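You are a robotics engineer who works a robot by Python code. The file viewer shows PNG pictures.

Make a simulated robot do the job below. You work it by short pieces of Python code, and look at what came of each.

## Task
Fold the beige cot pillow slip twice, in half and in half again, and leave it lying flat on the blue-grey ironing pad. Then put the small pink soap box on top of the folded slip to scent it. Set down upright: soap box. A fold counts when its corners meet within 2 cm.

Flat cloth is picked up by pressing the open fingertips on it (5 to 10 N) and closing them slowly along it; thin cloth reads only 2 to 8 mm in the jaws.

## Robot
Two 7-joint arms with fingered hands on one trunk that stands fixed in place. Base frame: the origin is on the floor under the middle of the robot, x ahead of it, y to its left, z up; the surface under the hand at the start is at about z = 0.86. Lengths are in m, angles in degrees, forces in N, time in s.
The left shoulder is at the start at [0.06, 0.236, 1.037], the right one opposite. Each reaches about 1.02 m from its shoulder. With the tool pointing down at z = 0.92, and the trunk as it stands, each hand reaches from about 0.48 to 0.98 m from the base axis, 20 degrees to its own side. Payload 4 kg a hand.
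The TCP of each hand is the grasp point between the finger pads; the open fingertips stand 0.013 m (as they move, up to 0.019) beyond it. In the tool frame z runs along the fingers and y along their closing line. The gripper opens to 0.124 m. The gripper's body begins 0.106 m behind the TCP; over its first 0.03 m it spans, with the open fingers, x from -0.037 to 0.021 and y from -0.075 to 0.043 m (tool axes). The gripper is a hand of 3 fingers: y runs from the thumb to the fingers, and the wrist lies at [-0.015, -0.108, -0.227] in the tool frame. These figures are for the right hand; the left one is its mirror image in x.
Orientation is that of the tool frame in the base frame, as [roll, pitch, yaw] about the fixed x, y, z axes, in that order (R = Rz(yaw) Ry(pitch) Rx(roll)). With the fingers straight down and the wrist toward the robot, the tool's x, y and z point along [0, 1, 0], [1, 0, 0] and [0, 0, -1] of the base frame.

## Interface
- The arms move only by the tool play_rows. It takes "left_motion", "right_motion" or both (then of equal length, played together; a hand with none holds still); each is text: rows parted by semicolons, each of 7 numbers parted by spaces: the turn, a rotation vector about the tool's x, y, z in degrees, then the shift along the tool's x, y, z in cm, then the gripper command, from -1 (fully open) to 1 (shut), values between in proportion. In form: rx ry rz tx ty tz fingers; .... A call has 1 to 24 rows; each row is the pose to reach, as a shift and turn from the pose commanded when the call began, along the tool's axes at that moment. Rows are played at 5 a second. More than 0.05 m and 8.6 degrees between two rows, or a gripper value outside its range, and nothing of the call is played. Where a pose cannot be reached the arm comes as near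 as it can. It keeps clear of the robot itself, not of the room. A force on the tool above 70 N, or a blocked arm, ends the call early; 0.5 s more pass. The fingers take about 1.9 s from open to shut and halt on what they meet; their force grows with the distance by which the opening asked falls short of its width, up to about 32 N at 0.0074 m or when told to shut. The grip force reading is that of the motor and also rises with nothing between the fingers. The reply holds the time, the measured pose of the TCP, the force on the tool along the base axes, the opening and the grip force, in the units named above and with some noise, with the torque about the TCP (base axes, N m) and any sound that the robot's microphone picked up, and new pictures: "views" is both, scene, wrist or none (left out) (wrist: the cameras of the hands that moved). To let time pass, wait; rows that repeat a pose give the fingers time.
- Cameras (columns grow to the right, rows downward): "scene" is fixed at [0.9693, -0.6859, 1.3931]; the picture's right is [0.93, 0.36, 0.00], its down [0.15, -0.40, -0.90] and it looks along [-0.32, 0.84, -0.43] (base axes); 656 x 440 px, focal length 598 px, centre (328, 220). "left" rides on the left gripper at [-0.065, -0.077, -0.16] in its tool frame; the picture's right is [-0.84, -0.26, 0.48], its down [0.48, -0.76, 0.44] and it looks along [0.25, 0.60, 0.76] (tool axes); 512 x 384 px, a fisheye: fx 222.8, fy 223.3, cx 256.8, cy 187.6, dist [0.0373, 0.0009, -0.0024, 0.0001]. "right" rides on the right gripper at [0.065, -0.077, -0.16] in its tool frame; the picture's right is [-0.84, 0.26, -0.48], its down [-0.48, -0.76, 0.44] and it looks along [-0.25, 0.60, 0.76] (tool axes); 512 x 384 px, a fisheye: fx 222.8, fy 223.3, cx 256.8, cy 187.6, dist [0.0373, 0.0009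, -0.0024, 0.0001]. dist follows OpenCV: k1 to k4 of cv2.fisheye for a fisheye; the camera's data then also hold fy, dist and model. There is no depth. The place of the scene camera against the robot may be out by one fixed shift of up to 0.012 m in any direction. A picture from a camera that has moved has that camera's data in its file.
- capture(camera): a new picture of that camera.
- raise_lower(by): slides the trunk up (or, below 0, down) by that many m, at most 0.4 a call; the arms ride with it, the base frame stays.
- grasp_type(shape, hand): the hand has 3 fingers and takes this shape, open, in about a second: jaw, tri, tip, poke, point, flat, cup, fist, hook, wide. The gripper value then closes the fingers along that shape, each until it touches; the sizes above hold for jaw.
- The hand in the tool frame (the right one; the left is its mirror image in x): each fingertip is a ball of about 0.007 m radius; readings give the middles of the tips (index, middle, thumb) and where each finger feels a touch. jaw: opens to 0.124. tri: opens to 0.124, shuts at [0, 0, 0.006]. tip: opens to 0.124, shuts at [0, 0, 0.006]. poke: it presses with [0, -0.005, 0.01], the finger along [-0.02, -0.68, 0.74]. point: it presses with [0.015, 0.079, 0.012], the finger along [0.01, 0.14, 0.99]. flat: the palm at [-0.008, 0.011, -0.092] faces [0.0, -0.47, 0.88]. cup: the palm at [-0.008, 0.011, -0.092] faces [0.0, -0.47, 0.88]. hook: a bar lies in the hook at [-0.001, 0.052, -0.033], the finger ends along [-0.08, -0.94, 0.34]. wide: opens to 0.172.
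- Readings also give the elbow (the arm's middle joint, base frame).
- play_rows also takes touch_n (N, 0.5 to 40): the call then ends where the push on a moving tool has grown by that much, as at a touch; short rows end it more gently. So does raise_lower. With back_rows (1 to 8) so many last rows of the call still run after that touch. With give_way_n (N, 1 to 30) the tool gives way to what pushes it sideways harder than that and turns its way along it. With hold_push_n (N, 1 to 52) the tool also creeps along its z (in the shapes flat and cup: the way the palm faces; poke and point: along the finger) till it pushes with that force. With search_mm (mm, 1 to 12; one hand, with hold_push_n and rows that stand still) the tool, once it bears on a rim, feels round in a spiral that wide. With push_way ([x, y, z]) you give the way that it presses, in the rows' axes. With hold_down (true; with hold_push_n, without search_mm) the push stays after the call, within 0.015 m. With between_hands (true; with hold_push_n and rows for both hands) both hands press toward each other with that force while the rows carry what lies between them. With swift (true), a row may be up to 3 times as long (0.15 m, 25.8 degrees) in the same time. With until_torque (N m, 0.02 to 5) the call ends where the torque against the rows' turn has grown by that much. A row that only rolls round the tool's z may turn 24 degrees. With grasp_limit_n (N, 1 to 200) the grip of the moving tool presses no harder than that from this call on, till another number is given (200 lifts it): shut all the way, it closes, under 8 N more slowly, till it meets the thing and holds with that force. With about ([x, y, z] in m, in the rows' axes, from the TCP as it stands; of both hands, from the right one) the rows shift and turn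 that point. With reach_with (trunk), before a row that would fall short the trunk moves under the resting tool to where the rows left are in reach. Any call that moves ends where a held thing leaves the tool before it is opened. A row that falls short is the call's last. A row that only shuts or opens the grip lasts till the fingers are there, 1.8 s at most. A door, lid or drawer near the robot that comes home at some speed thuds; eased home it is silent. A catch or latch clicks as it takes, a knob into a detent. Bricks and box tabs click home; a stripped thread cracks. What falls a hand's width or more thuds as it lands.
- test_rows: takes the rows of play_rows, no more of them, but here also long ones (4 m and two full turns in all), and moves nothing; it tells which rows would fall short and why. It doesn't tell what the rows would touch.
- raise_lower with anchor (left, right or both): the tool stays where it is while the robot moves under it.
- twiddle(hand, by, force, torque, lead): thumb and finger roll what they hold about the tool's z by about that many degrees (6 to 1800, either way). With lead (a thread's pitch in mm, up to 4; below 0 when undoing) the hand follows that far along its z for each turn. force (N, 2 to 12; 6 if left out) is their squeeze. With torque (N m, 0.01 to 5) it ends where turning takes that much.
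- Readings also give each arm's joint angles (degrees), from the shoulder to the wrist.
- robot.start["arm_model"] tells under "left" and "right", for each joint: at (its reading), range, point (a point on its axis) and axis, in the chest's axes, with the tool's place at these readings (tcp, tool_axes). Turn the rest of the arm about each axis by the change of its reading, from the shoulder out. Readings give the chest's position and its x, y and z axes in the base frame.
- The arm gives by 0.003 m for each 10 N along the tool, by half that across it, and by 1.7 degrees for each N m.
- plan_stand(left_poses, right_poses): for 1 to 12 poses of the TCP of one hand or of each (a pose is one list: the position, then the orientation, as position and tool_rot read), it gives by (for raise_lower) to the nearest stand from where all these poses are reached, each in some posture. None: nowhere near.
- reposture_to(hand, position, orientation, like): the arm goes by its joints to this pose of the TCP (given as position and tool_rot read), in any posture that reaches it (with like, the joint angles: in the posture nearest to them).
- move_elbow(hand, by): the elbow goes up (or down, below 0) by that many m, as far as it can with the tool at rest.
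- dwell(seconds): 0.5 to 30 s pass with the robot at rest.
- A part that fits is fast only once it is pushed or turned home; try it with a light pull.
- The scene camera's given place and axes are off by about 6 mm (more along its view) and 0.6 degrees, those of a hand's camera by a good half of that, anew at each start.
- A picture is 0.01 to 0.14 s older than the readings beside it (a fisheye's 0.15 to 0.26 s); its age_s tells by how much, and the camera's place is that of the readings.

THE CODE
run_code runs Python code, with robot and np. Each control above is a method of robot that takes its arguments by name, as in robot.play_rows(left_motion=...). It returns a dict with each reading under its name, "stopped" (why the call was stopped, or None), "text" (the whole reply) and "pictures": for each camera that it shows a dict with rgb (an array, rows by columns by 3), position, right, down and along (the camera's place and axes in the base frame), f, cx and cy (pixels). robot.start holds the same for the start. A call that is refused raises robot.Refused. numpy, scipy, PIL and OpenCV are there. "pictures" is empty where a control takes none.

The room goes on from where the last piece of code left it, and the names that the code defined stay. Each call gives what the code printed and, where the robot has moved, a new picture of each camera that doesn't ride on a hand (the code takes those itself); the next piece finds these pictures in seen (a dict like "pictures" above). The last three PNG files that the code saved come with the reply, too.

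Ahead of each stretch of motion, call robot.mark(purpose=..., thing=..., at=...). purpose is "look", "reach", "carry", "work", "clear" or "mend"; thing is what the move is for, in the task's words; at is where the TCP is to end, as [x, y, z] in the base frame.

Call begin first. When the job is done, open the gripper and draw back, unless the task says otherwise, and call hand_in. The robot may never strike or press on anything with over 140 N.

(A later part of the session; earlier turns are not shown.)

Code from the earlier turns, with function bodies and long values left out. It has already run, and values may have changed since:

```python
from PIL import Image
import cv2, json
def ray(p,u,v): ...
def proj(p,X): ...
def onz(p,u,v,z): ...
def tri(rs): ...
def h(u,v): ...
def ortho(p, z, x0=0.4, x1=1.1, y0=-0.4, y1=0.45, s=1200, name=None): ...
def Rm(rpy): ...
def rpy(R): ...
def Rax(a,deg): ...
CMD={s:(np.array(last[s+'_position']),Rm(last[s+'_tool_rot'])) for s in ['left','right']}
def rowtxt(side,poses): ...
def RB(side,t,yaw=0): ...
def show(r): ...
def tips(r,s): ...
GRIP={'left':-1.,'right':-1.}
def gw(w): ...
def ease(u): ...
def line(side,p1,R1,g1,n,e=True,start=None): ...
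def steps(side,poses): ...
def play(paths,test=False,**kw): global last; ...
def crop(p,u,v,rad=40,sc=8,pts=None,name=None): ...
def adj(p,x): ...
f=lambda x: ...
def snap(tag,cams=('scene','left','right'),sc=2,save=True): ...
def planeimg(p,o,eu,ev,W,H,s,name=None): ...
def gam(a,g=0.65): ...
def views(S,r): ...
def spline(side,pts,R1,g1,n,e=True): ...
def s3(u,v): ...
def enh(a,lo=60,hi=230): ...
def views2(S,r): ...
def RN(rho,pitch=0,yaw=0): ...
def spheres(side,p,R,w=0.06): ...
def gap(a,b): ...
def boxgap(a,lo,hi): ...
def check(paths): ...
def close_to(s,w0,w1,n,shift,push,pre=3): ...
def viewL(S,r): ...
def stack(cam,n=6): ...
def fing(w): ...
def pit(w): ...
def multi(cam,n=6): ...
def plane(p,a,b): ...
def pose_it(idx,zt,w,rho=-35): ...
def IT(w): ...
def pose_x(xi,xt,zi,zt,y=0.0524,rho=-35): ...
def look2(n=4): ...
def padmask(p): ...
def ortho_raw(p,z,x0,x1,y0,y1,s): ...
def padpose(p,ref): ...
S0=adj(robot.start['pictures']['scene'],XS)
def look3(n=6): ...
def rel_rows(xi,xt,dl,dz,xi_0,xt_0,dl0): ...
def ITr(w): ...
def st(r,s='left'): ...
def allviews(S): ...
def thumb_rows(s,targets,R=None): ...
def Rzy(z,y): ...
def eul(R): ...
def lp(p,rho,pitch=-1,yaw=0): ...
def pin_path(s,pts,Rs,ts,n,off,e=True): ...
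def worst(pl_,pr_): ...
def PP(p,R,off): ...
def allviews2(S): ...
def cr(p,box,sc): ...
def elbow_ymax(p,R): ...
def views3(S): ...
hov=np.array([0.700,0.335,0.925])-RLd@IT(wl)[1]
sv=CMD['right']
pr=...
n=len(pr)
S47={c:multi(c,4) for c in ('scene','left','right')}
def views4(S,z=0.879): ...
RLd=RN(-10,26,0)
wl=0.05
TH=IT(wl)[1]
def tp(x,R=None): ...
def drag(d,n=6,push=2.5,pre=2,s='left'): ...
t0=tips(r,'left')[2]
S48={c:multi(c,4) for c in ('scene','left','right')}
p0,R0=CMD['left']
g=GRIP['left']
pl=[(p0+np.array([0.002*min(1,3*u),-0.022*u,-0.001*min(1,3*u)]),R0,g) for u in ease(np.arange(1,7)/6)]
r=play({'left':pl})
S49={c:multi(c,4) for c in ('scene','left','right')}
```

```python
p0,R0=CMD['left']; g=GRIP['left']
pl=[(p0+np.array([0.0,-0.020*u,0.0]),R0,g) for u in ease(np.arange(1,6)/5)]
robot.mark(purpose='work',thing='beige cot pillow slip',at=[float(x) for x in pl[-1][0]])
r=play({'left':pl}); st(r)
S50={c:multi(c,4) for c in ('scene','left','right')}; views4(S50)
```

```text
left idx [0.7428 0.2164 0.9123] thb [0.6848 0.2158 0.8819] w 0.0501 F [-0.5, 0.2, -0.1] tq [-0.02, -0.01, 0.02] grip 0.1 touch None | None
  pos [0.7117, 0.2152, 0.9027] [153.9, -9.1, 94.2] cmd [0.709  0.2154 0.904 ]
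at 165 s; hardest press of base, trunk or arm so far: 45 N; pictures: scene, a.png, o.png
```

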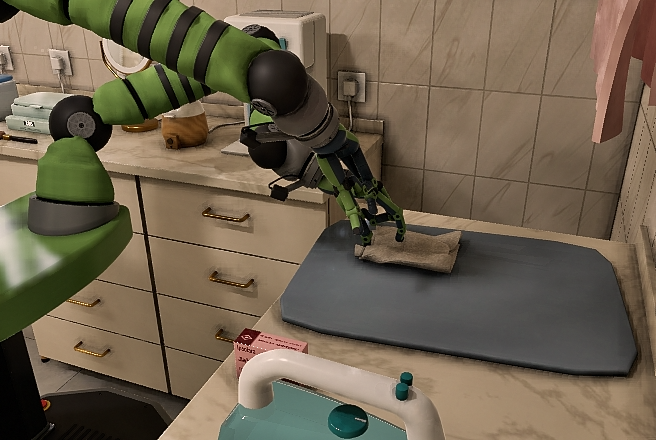

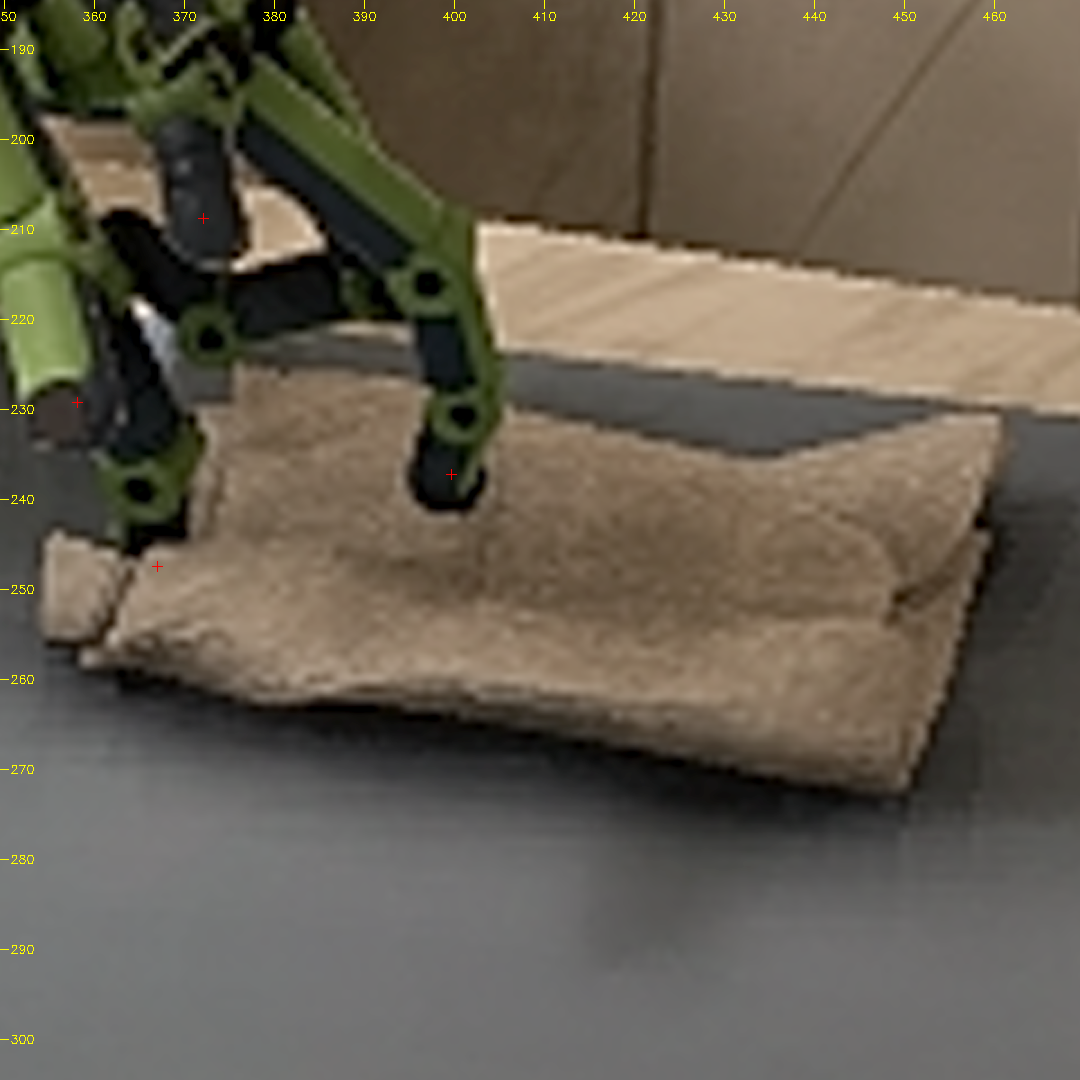

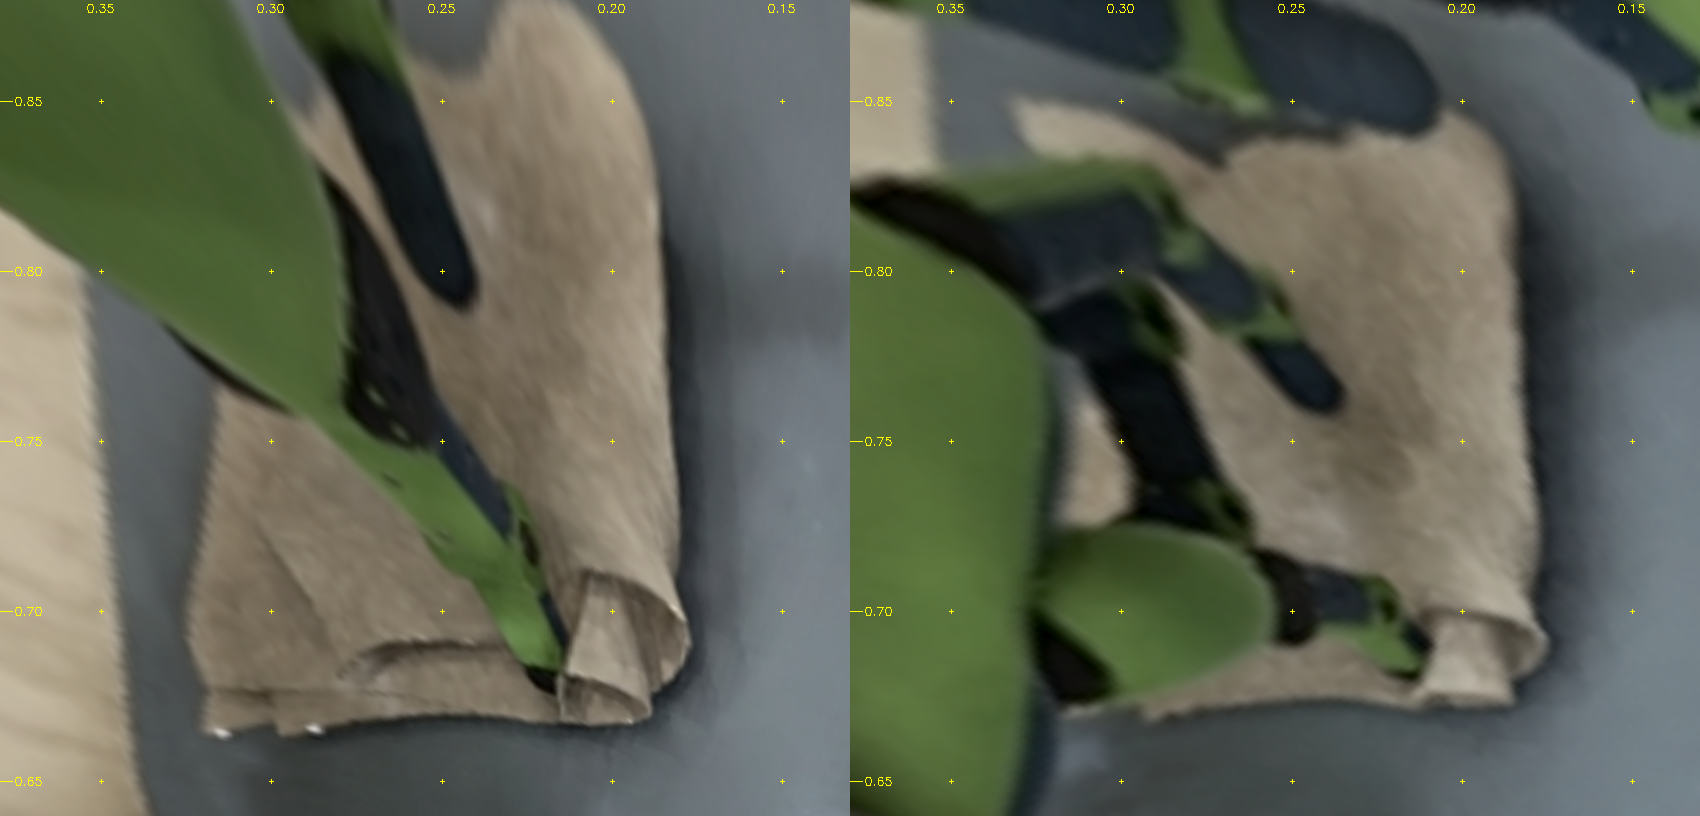

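```python
M={c:multi(c,12) for c in ('scene','left')}
def corner_view(p,z=0.877,box=(0.65,0.73,0.25,0.345),s=9000):
    im=ortho_raw(p,z,*box,s).astype(float); im=np.clip((im-np.percentile(im,2))/(np.percentile(im,99.5)-np.percentile(im,2)),0,1)*255; im=np.ascontiguousarray(im.astype(np.uint8))
    for x in np.arange(np.ceil(box[0]*100)/100,box[1],0.01):
        v=int((box[1]-x)*s); cv2.putText(im,f'{x:.2f}',(2,v+4),0,0.45,(255,255,0),1)
        for y in np.arange(np.ceil(box[2]*100)/100,box[3],0.01): cv2.circle(im,(int((box[3]-y)*s),v),1,(255,255,0),-1)
    for y in np.arange(np.ceil(box[2]*100)/100,box[3],0.01): cv2.putText(im,f'{y:.2f}',(int((box[3]-y)*s)-16,14),0,0.45,(255,255,0),1)
    return im
Image.fromarray(np.hstack([corner_view(S49['left']),corner_view(M['left'])])).save('o.png')
c=proj(M['left'],np.array([[0.68,0.3,0.877]]))[0]; print(c,M['left']['position'])
a=crop(M['left'],c[0],c[1],36,12).astype(float); b=crop(M['scene'],382,232,18,24).astype(float)
Image.fromarray(np.hstack([np.clip((x-40)*2.0,0,255).astype(np.uint8) for x in (a,b)])).save('a.png')
```

```text
[214.27420695 310.41151913] [0.5776 0.1229 1.0026]
at 165 s; hardest press of base, trunk or arm so far: 45 N; pictures: o.png, a.png
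```

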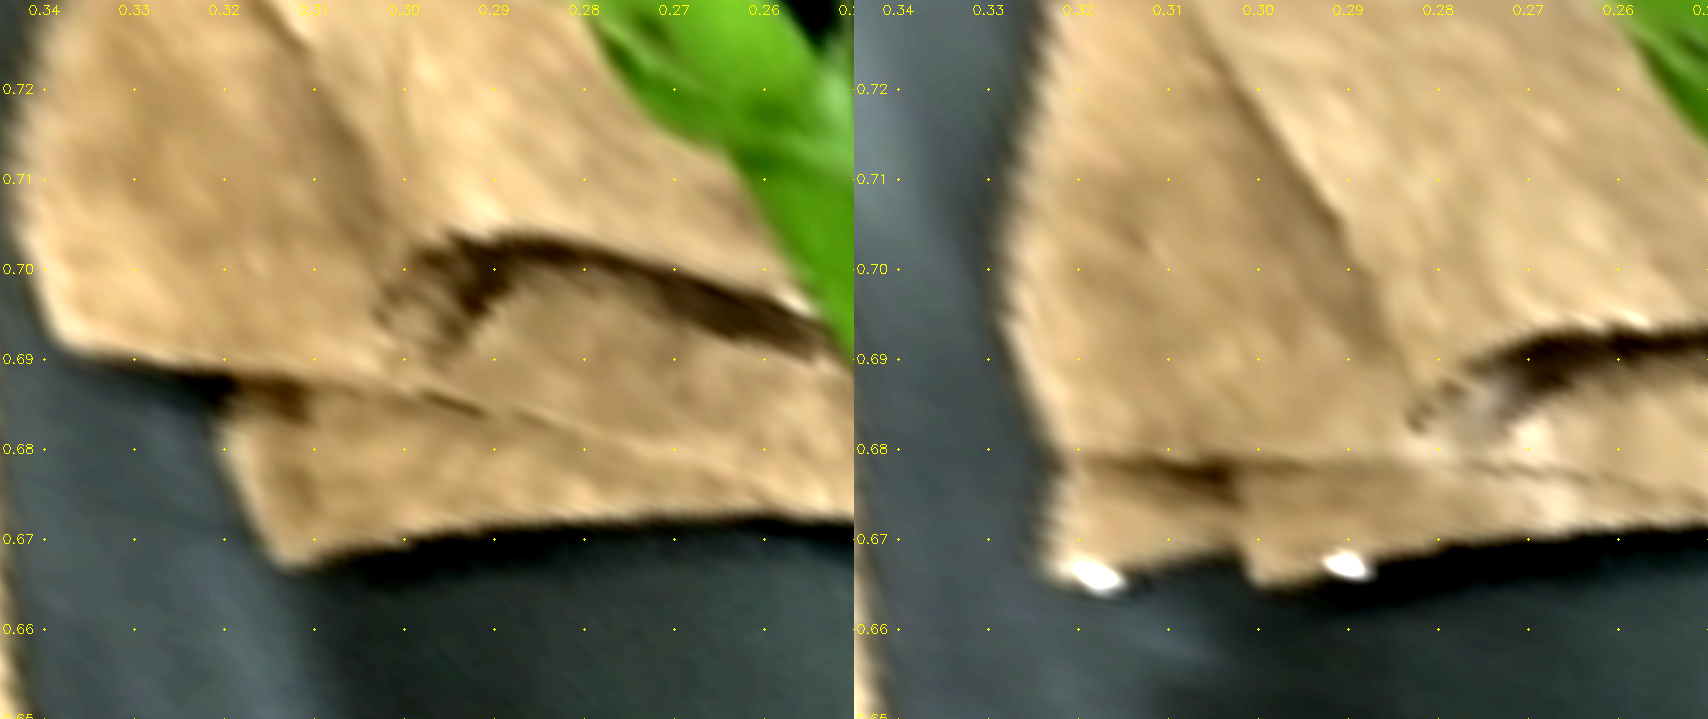

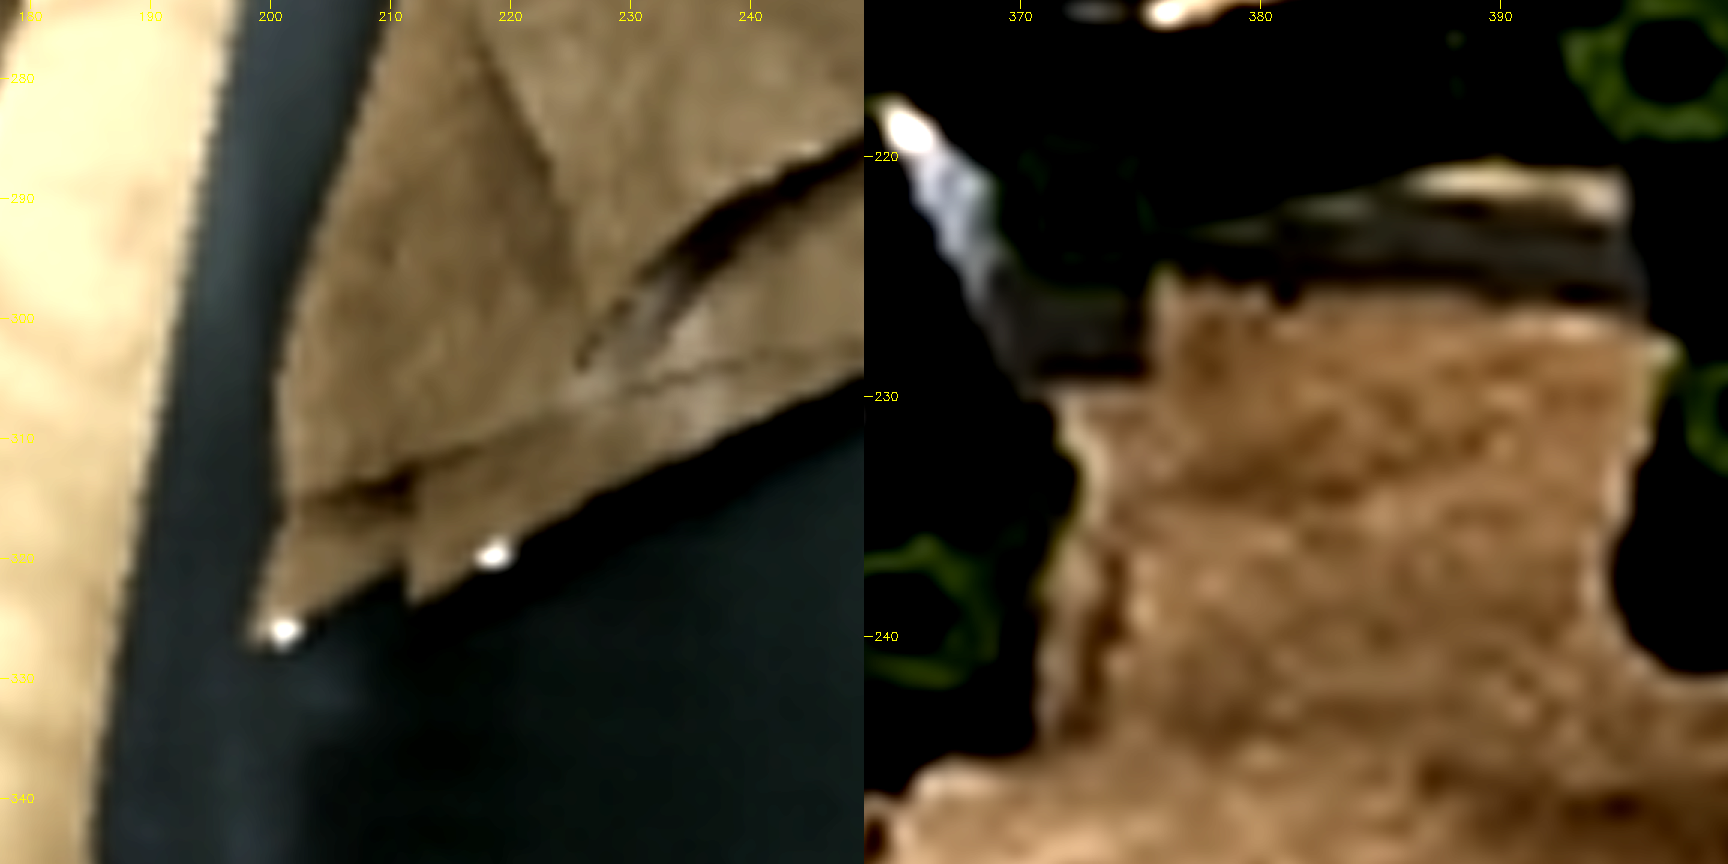

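```python
CMD['left']=(np.array(r['left_position']),Rm(r['left_tool_rot'])); CMD['right']=(np.array(r['right_position']),Rm(r['right_tool_rot']))
print([np.round(onz(M['scene'],*uv,0.876),4) for uv in [(375.7,224.5),(371.3,229.7)]])
RL2=RN(4,18,0); RR2=RN(-38,22,18)
n=18
pl=spline('left',[tp((0.684,0.226,0.890)),tp((0.678,0.255,0.908),RN(-3,22,0)),tp((0.669,0.291,0.892),RL2)],RL2,gw(wl),12); pl+=[pl[-1]]*(n-12)
pr=[(CMD['right'][0],CMD['right'][1],GRIP['right'])]*2+spline('right',[(0.715,0.16,0.98),tp((0.683,0.232,0.925),RR2),tp((0.684,0.243,0.903),RR2)],RR2,gw(wl),n-2)
print([elbow_ymax(p,R) for p,R,g in pl[::3]]); check({'left':pl,'right':pr}); q=play({'left':pl,'right':pr},test=True)
def worst2(a,b):
    A=spheres('left',*a[:2],w=0.05);B=spheres('right',*b[:2],w=0.05)
    return sorted((round(float(np.linalg.norm(x[0]-y[0])-x[1]-y[1]),3),i,j) for i,x in enumerate(A) for j,y in enumerate(B))[:5]
print(worst2(pl[-1],pr[-1]))
```

```text
[array([0.6683, 0.3219, 0.876 ]), array([0.6671, 0.2973, 0.876 ])]
[0.523, 0.54, 0.561, 0.578, 0.582, 0.582]
hands [0.054 0.056 0.058 0.061 0.062 0.063 0.063 0.065 0.067 0.063 0.053 0.041
 0.029 0.021 0.02  0.024 0.021 0.02 ]
left {'soap': np.float64(0.237), 'iron': np.float64(0.305), 'handle': np.float64(0.34)} top(body) 0.028
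right {'soap': np.float64(0.156), 'iron': np.float64(0.213), 'handle': np.float64(0.215)} top(body) 0.042
{'left': (np.float64(0.0104), np.float64(1.78)), 'right': (np.float64(0.0174), np.float64(7.09))}
every row is in reach
left fingertips at the last pose, as now bent (base frame): [[0.73, 0.29, 0.915], [0.672, 0.303, 0.962], [0.669, 0.29, 0.893]]
right fingertips at the last pose, as now bent (base frame): [[0.743, 0.261, 0.929], [0.704, 0.2, 0.954], [0.681, 0.242, 0.901]]
[(0.02, 9, 9), (0.028, 5, 9), (0.031, 11, 11), (0.033, 5, 5), (0.034, 6, 9)]
at 165 s; hardest press of base, trunk or arm so far: 45 N; pictures: scene
```

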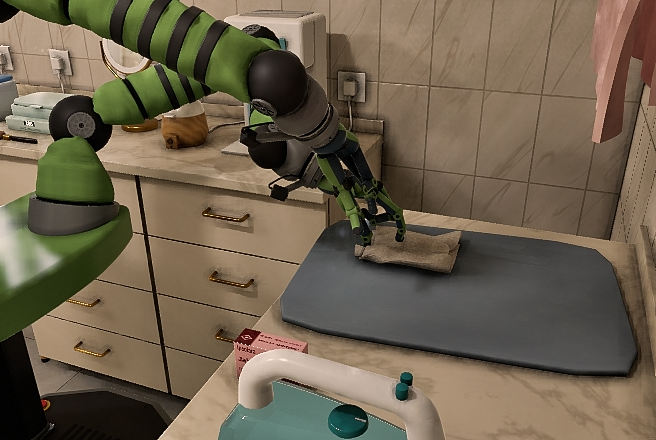

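```python
RR2=RN(-43,22,9)
pr=[(CMD['right'][0],CMD['right'][1],GRIP['right'])]*2+spline('right',[(0.715,0.155,0.98),tp((0.683,0.230,0.927),RR2),tp((0.684,0.242,0.905),RR2)],RR2,gw(wl),n-2)
check({'left':pl,'right':pr}); print(worst2(pl[-1],pr[-1]),steps('right',pr))
robot.mark(purpose='mend',thing='beige cot pillow slip',at=[float(x) for x in pl[-1][0]])
r=play({'left':pl,'right':pr}); st(r); st(r,'right'); print(r['left_elbow'],r['right_elbow'])
S51={c:multi(c,6) for c in ('scene','left','right')}
def views5(S,box=(0.65,0.76,0.17,0.345),s=5000):
    TP=np.vstack([tips(r,'left')[[0,2]],tips(r,'right')[[0,2]]])
    Image.fromarray(gam(crop(S['scene'],410,245,60,9,TP),0.8)).save('a.png')
    Image.fromarray(np.hstack([corner_view(S['left'],0.877,box,s),corner_view(S['right'],0.877,box,s)])).save('o.png')
views5(S51)
```

```text
hands [0.054 0.056 0.058 0.061 0.063 0.065 0.067 0.07  0.073 0.068 0.06  0.049
 0.038 0.03  0.029 0.031 0.03  0.03 ]
left {'soap': np.float64(0.237), 'iron': np.float64(0.305), 'handle': np.float64(0.34)} top(body) 0.028
right {'soap': np.float64(0.154), 'iron': np.float64(0.214), 'handle': np.float64(0.207)} top(body) 0.042
[(0.03, 9, 9), (0.03, 11, 11), (0.035, 5, 9), (0.037, 10, 10), (0.042, 6, 9)] (np.float64(0.0167), np.float64(7.74))
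left idx [0.7302 0.2921 0.9145] thb [0.6685 0.2903 0.8922] w 0.0496 F [0.0, -0.9, -0.3] tq [0.01, 0.01, -0.01] grip 0.2 touch None | None
  pos [0.698, 0.2917, 0.9092] [161.8, 3.9, 89.2] cmd [0.6981 0.2907 0.9092]
right idx [0.7429 0.2509 0.9279] thb [0.6831 0.2421 0.9022] w 0.0506 F [-0.5, 0.5, 0.1] tq [0.0, -0.01, -0.02] grip 0.0 touch None | None
  pos [0.7131, 0.2425, 0.9193] [151.2, -39.3, 118.6] cmd [0.7133 0.241  0.9218]
[0.2508, 0.5579, 1.1719] [0.3384, -0.0821, 1.276]
at 169 s; hardest press of base, trunk or arm so far: 45 N; pictures: scene, a.png, o.png
```

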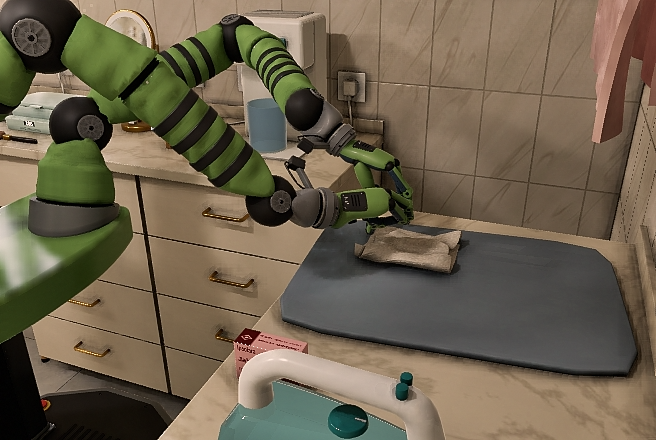

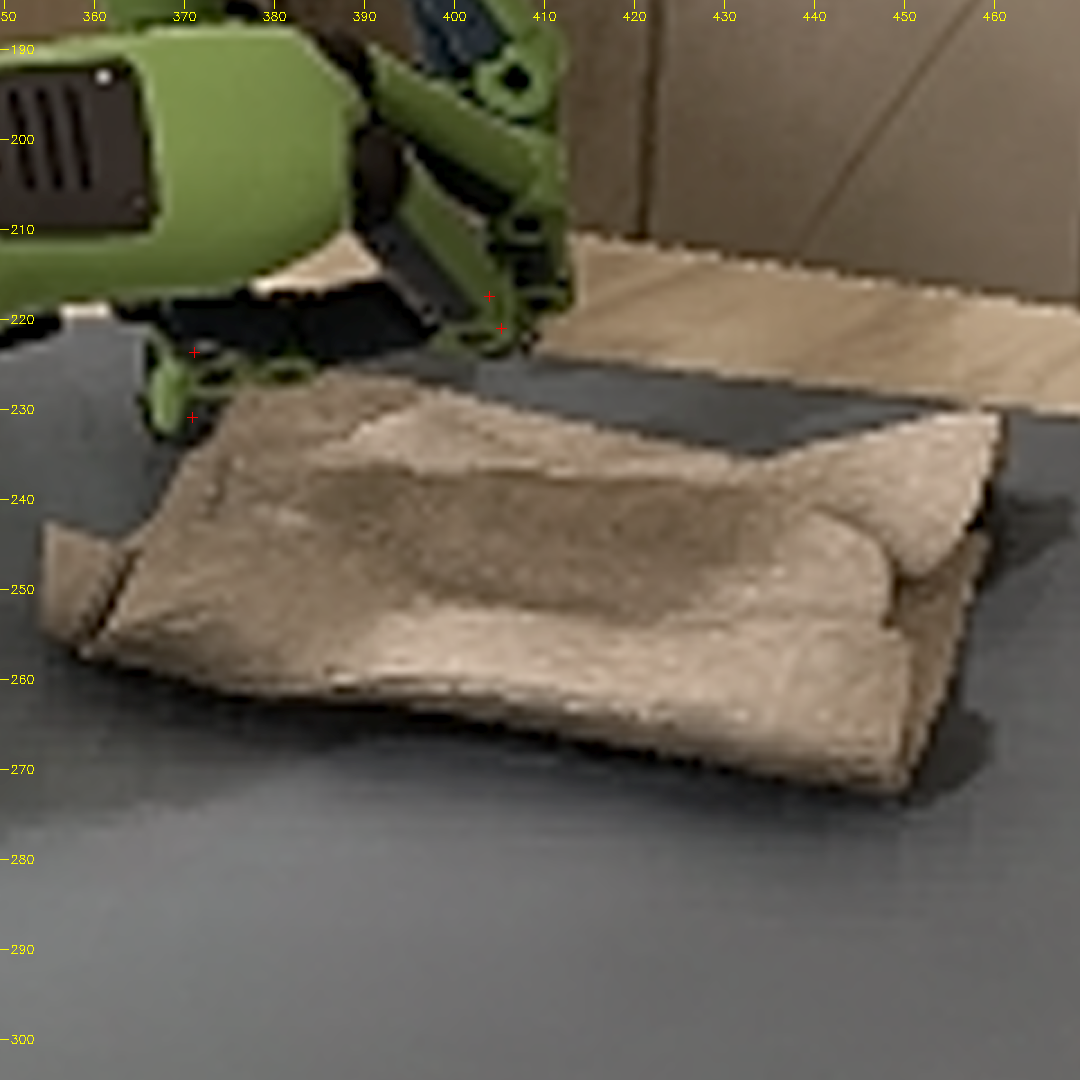

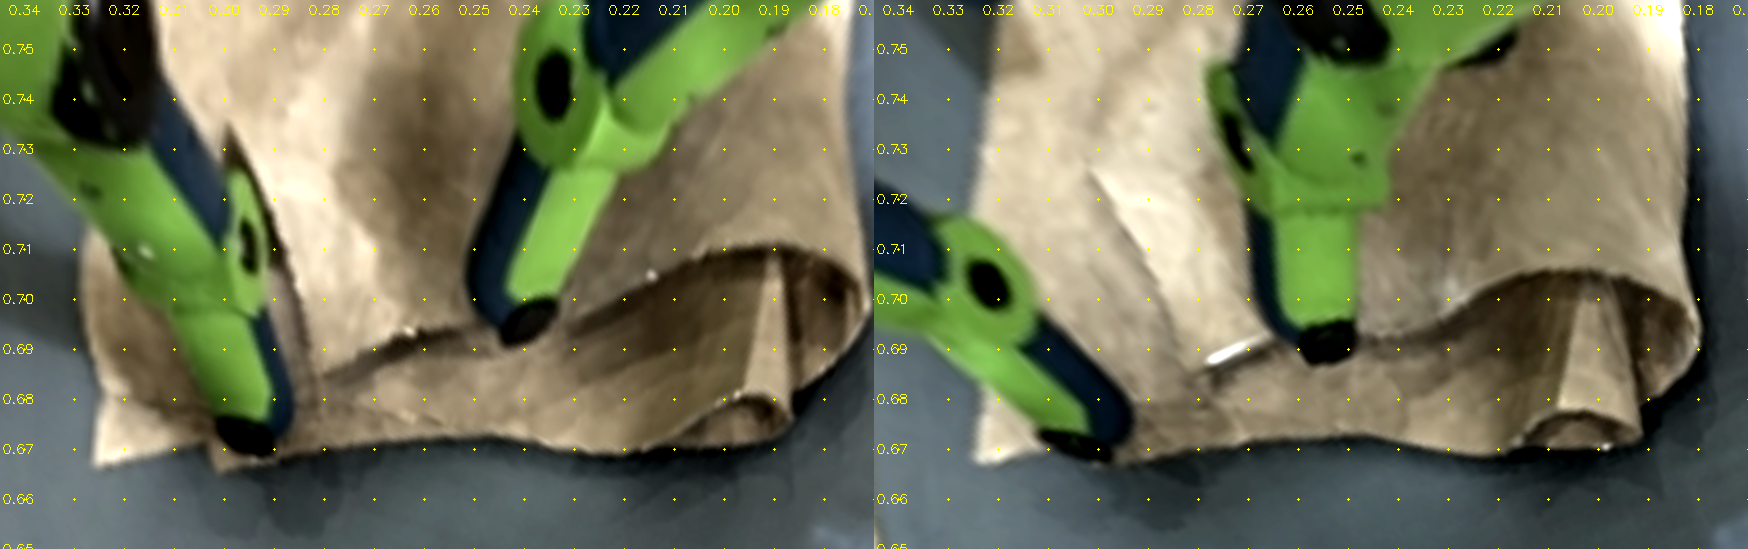

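```python
CMD['left']=(np.array(r['left_position']),Rm(r['left_tool_rot'])); CMD['right']=(np.array(r['right_position']),Rm(r['right_tool_rot']))
us=np.r_[ease(np.arange(1,6)/5),1,1]
tl,tr_=tips(r,'left')[2],tips(r,'right')[2]
pl=thumb_rows('left',[tl+(np.array([0.6705,0.2925,0.8790])-tl)*u for u in us])
pr=thumb_rows('right',[tr_+(np.array([0.681,0.242,0.8808])-tr_)*u for u in us])
robot.mark(purpose='mend',thing='beige cot pillow slip',at=[float(x) for x in pl[-1][0]+[0,0.02,0]])
r=play({'left':pl,'right':pr}); st(r); st(r,'right')
S52={c:multi(c,4) for c in ('scene','left','right')}; views5(S52)
```

```text
left idx [0.7319 0.2931 0.901 ] thb [0.6702 0.2919 0.8791] w 0.0495 F [-0.2, -0.2, 0.8] tq [0.02, 0.05, 0.03] grip 0.0 touch None | None
  pos [0.6997, 0.2927, 0.8958] [162.0, 3.7, 89.3] cmd [0.7    0.2939 0.896 ]
right idx [0.7393 0.2506 0.909 ] thb [0.6795 0.2418 0.8833] w 0.0506 F [-0.4, -0.1, 0.2] tq [-0.05, 0.01, -0.01] grip 0.1 touch None | None
  pos [0.7095, 0.2422, 0.9004] [151.2, -39.3, 118.6] cmd [0.711  0.2424 0.8979]
at 171 s; hardest press of base, trunk or arm so far: 45 N; pictures: scene, a.png, o.png
```

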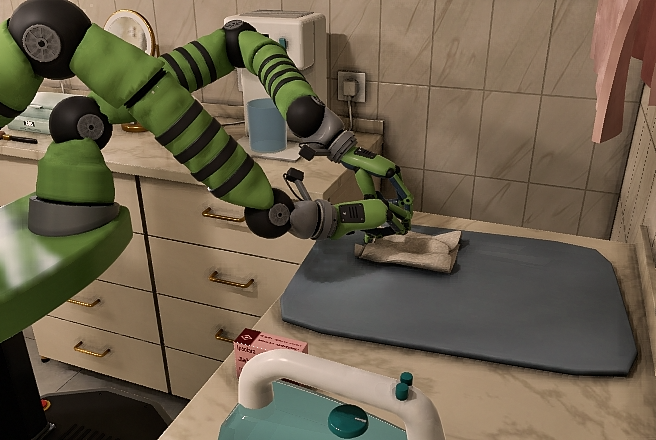

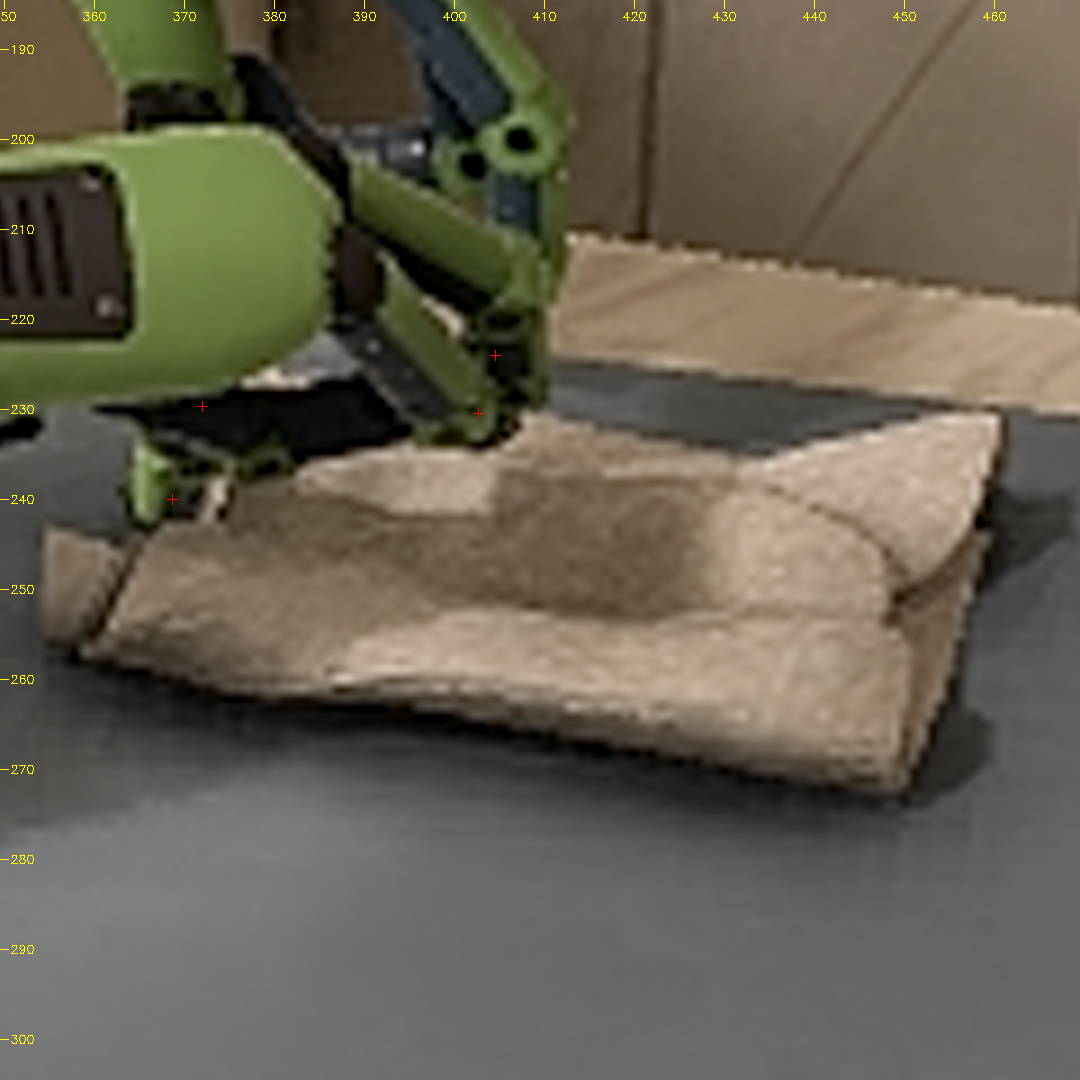

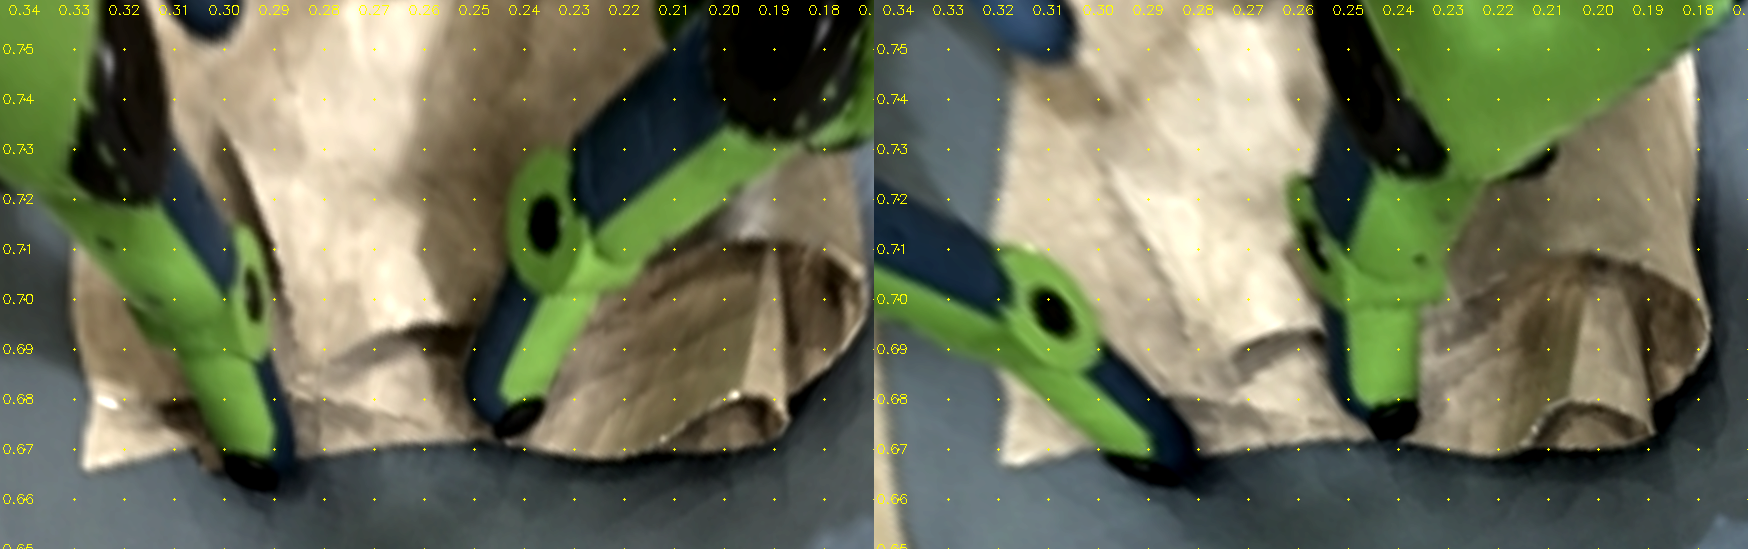

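```python
pL,RL=CMD['left']; pR,RR_=CMD['right']
us=np.r_[0,0,0,ease(np.arange(1,6)/5)]
pl=[(pL+np.array([0.001,0.020,0])*u+[0,0,-0.0007],RL,GRIP['left']) for u in us]
pr=[(pR+[0.0005,0,-0.0025],RR_,GRIP['right']) for u in us]
r=play({'left':pl,'right':pr}); st(r); st(r,'right')
S53={c:multi(c,6) for c in ('scene','left','right')}; views5(S53); print(padpose(S53['scene'],S0))
```

```text
left idx [0.7325 0.3129 0.9016] thb [0.671  0.3116 0.8797] w 0.0487 F [-0.2, -1.3, 2.6] tq [-0.06, 0.1, 0.03] grip 0.1 touch None | None
  pos [0.7003, 0.3124, 0.8964] [162.0, 3.8, 89.3] cmd [0.701  0.3139 0.8953]
right idx [0.7405 0.2498 0.9068] thb [0.6813 0.2417 0.8816] w 0.0506 F [-0.6, 0.6, 2.2] tq [0.0, 0.09, -0.05] grip 0.0 touch None | None
  pos [0.7107, 0.2415, 0.8983] [151.3, -39.4, 118.4] cmd [0.7115 0.2424 0.8954]
[1.92 0.87 1.22]
at 173 s; hardest press of base, trunk or arm so far: 45 N; pictures: scene, a.png, o.png
```

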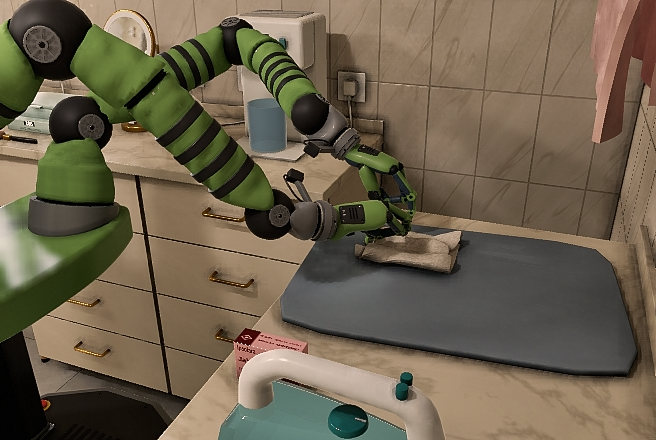

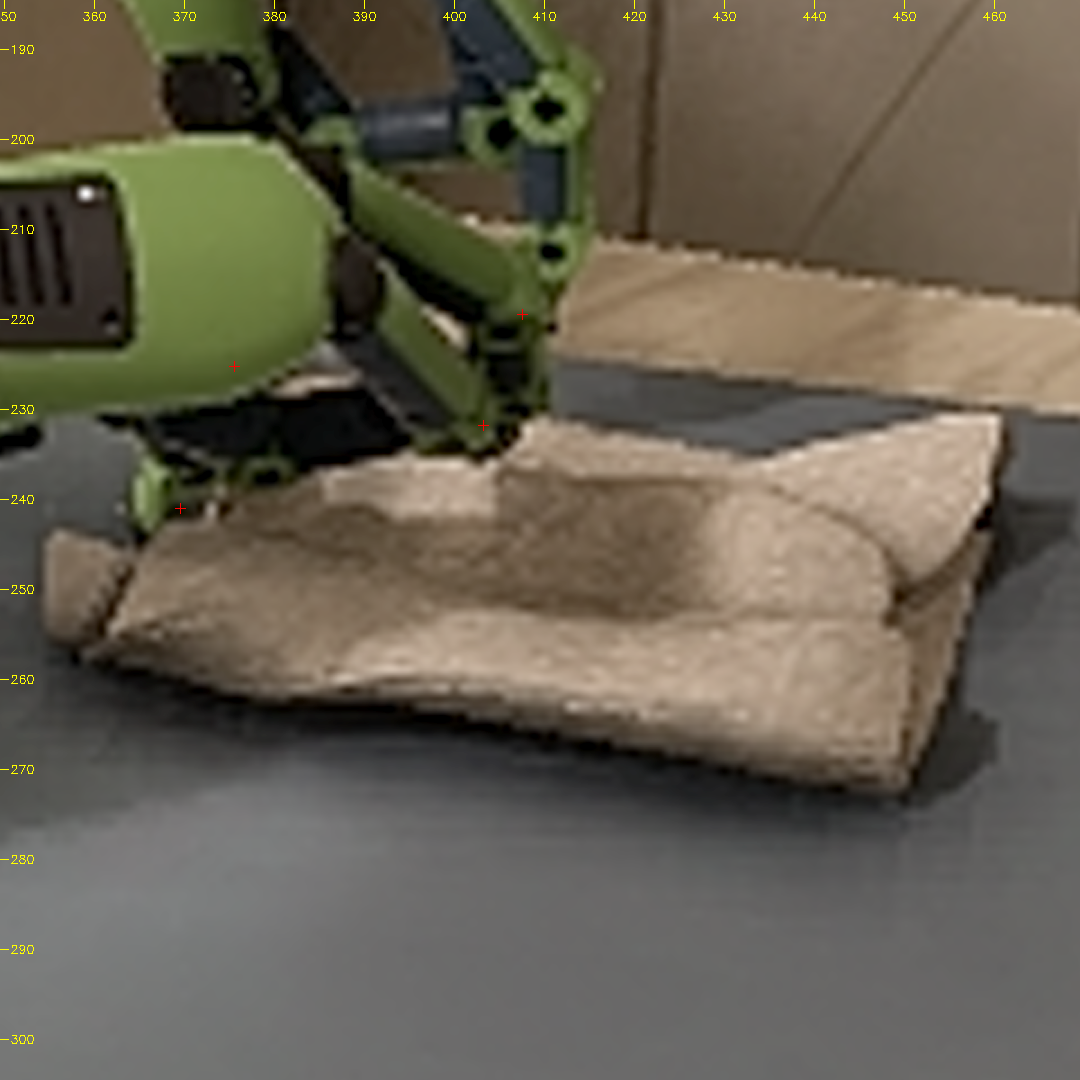

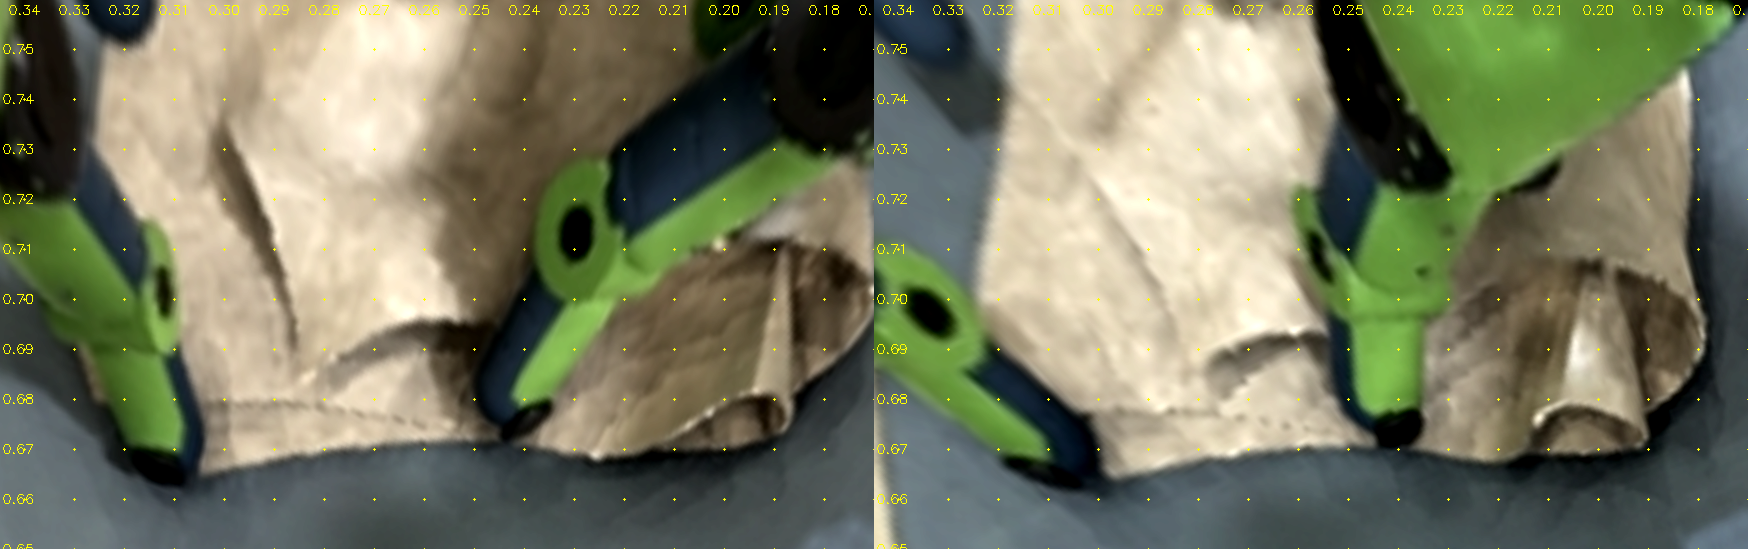

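```python
M={c:multi(c,10) for c in ('left','right')}
out=[]
for S in (S52,M):
    row=[]
    for c in ('left','right'):
        uv=proj(S[c],np.array([[0.675,0.305,0.877]]))[0]; x=crop(S[c],uv[0],uv[1],32,8).astype(float); row.append(np.clip((x-25)*1.7,0,255).astype(np.uint8))
    out.append(np.hstack(row))
Image.fromarray(np.vstack(out)).save('a.png')
```

```text
at 173 s; hardest press of base, trunk or arm so far: 45 N; pictures: a.png
```

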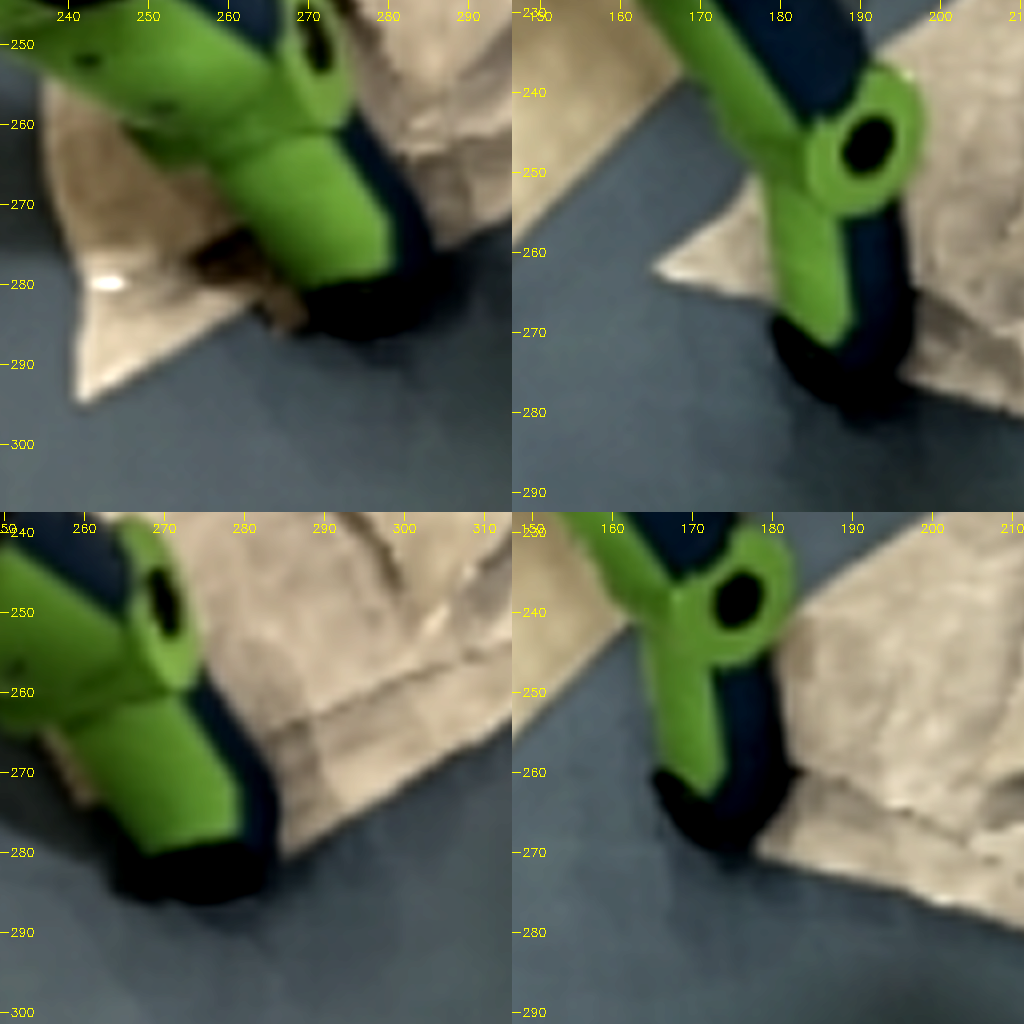

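```python
CMD['left']=(np.array(r['left_position']),Rm(r['left_tool_rot']))
RL3=RN(8,20,6)
pl=spline('left',[tp((0.6715,0.3115,0.888),RL2),tp((0.680,0.301,0.903),RL2),tp((0.692,0.281,0.903),RL3)],RL3,gw(wl),8)
check({'left':pl}); print([elbow_ymax(p,R) for p,R,g in pl[::3]])
robot.mark(purpose='mend',thing='beige cot pillow slip',at=[float(x) for x in pl[-1][0]])
r=play({'left':pl}); st(r); st(r,'right'); print(r['left_elbow'])
S54={c:multi(c,8) for c in ('scene','left','right')}; views5(S54)
```

```text
hands [0.046 0.046 0.044 0.042 0.038 0.033 0.029 0.028]
left {'soap': np.float64(0.348), 'iron': np.float64(0.41), 'handle': np.float64(0.438)} top(body) 0.03
[0.588, 0.584, 0.574]
left idx [0.7519 0.2877 0.927 ] thb [0.6919 0.2801 0.9025] w 0.0486 F [0.1, 0.1, 0.0] tq [0.02, -0.03, 0.0] grip 0.0 touch None | None
  pos [0.7201, 0.2848, 0.9206] [159.6, 7.5, 92.7] cmd [0.7203 0.2842 0.9212]
right idx [0.7409 0.2496 0.9069] thb [0.6818 0.2414 0.8815] w 0.0492 F [1.5, 0.0, 2.0] tq [0.01, 0.06, -0.03] grip 0.1 touch None | None
  pos [0.7111, 0.2413, 0.8983] [151.2, -39.3, 118.5] cmd [0.7115 0.2424 0.8954]
[0.2626, 0.5586, 1.155]
at 175 s; hardest press of base, trunk or arm so far: 45 N; pictures: scene, a.png, o.png
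```

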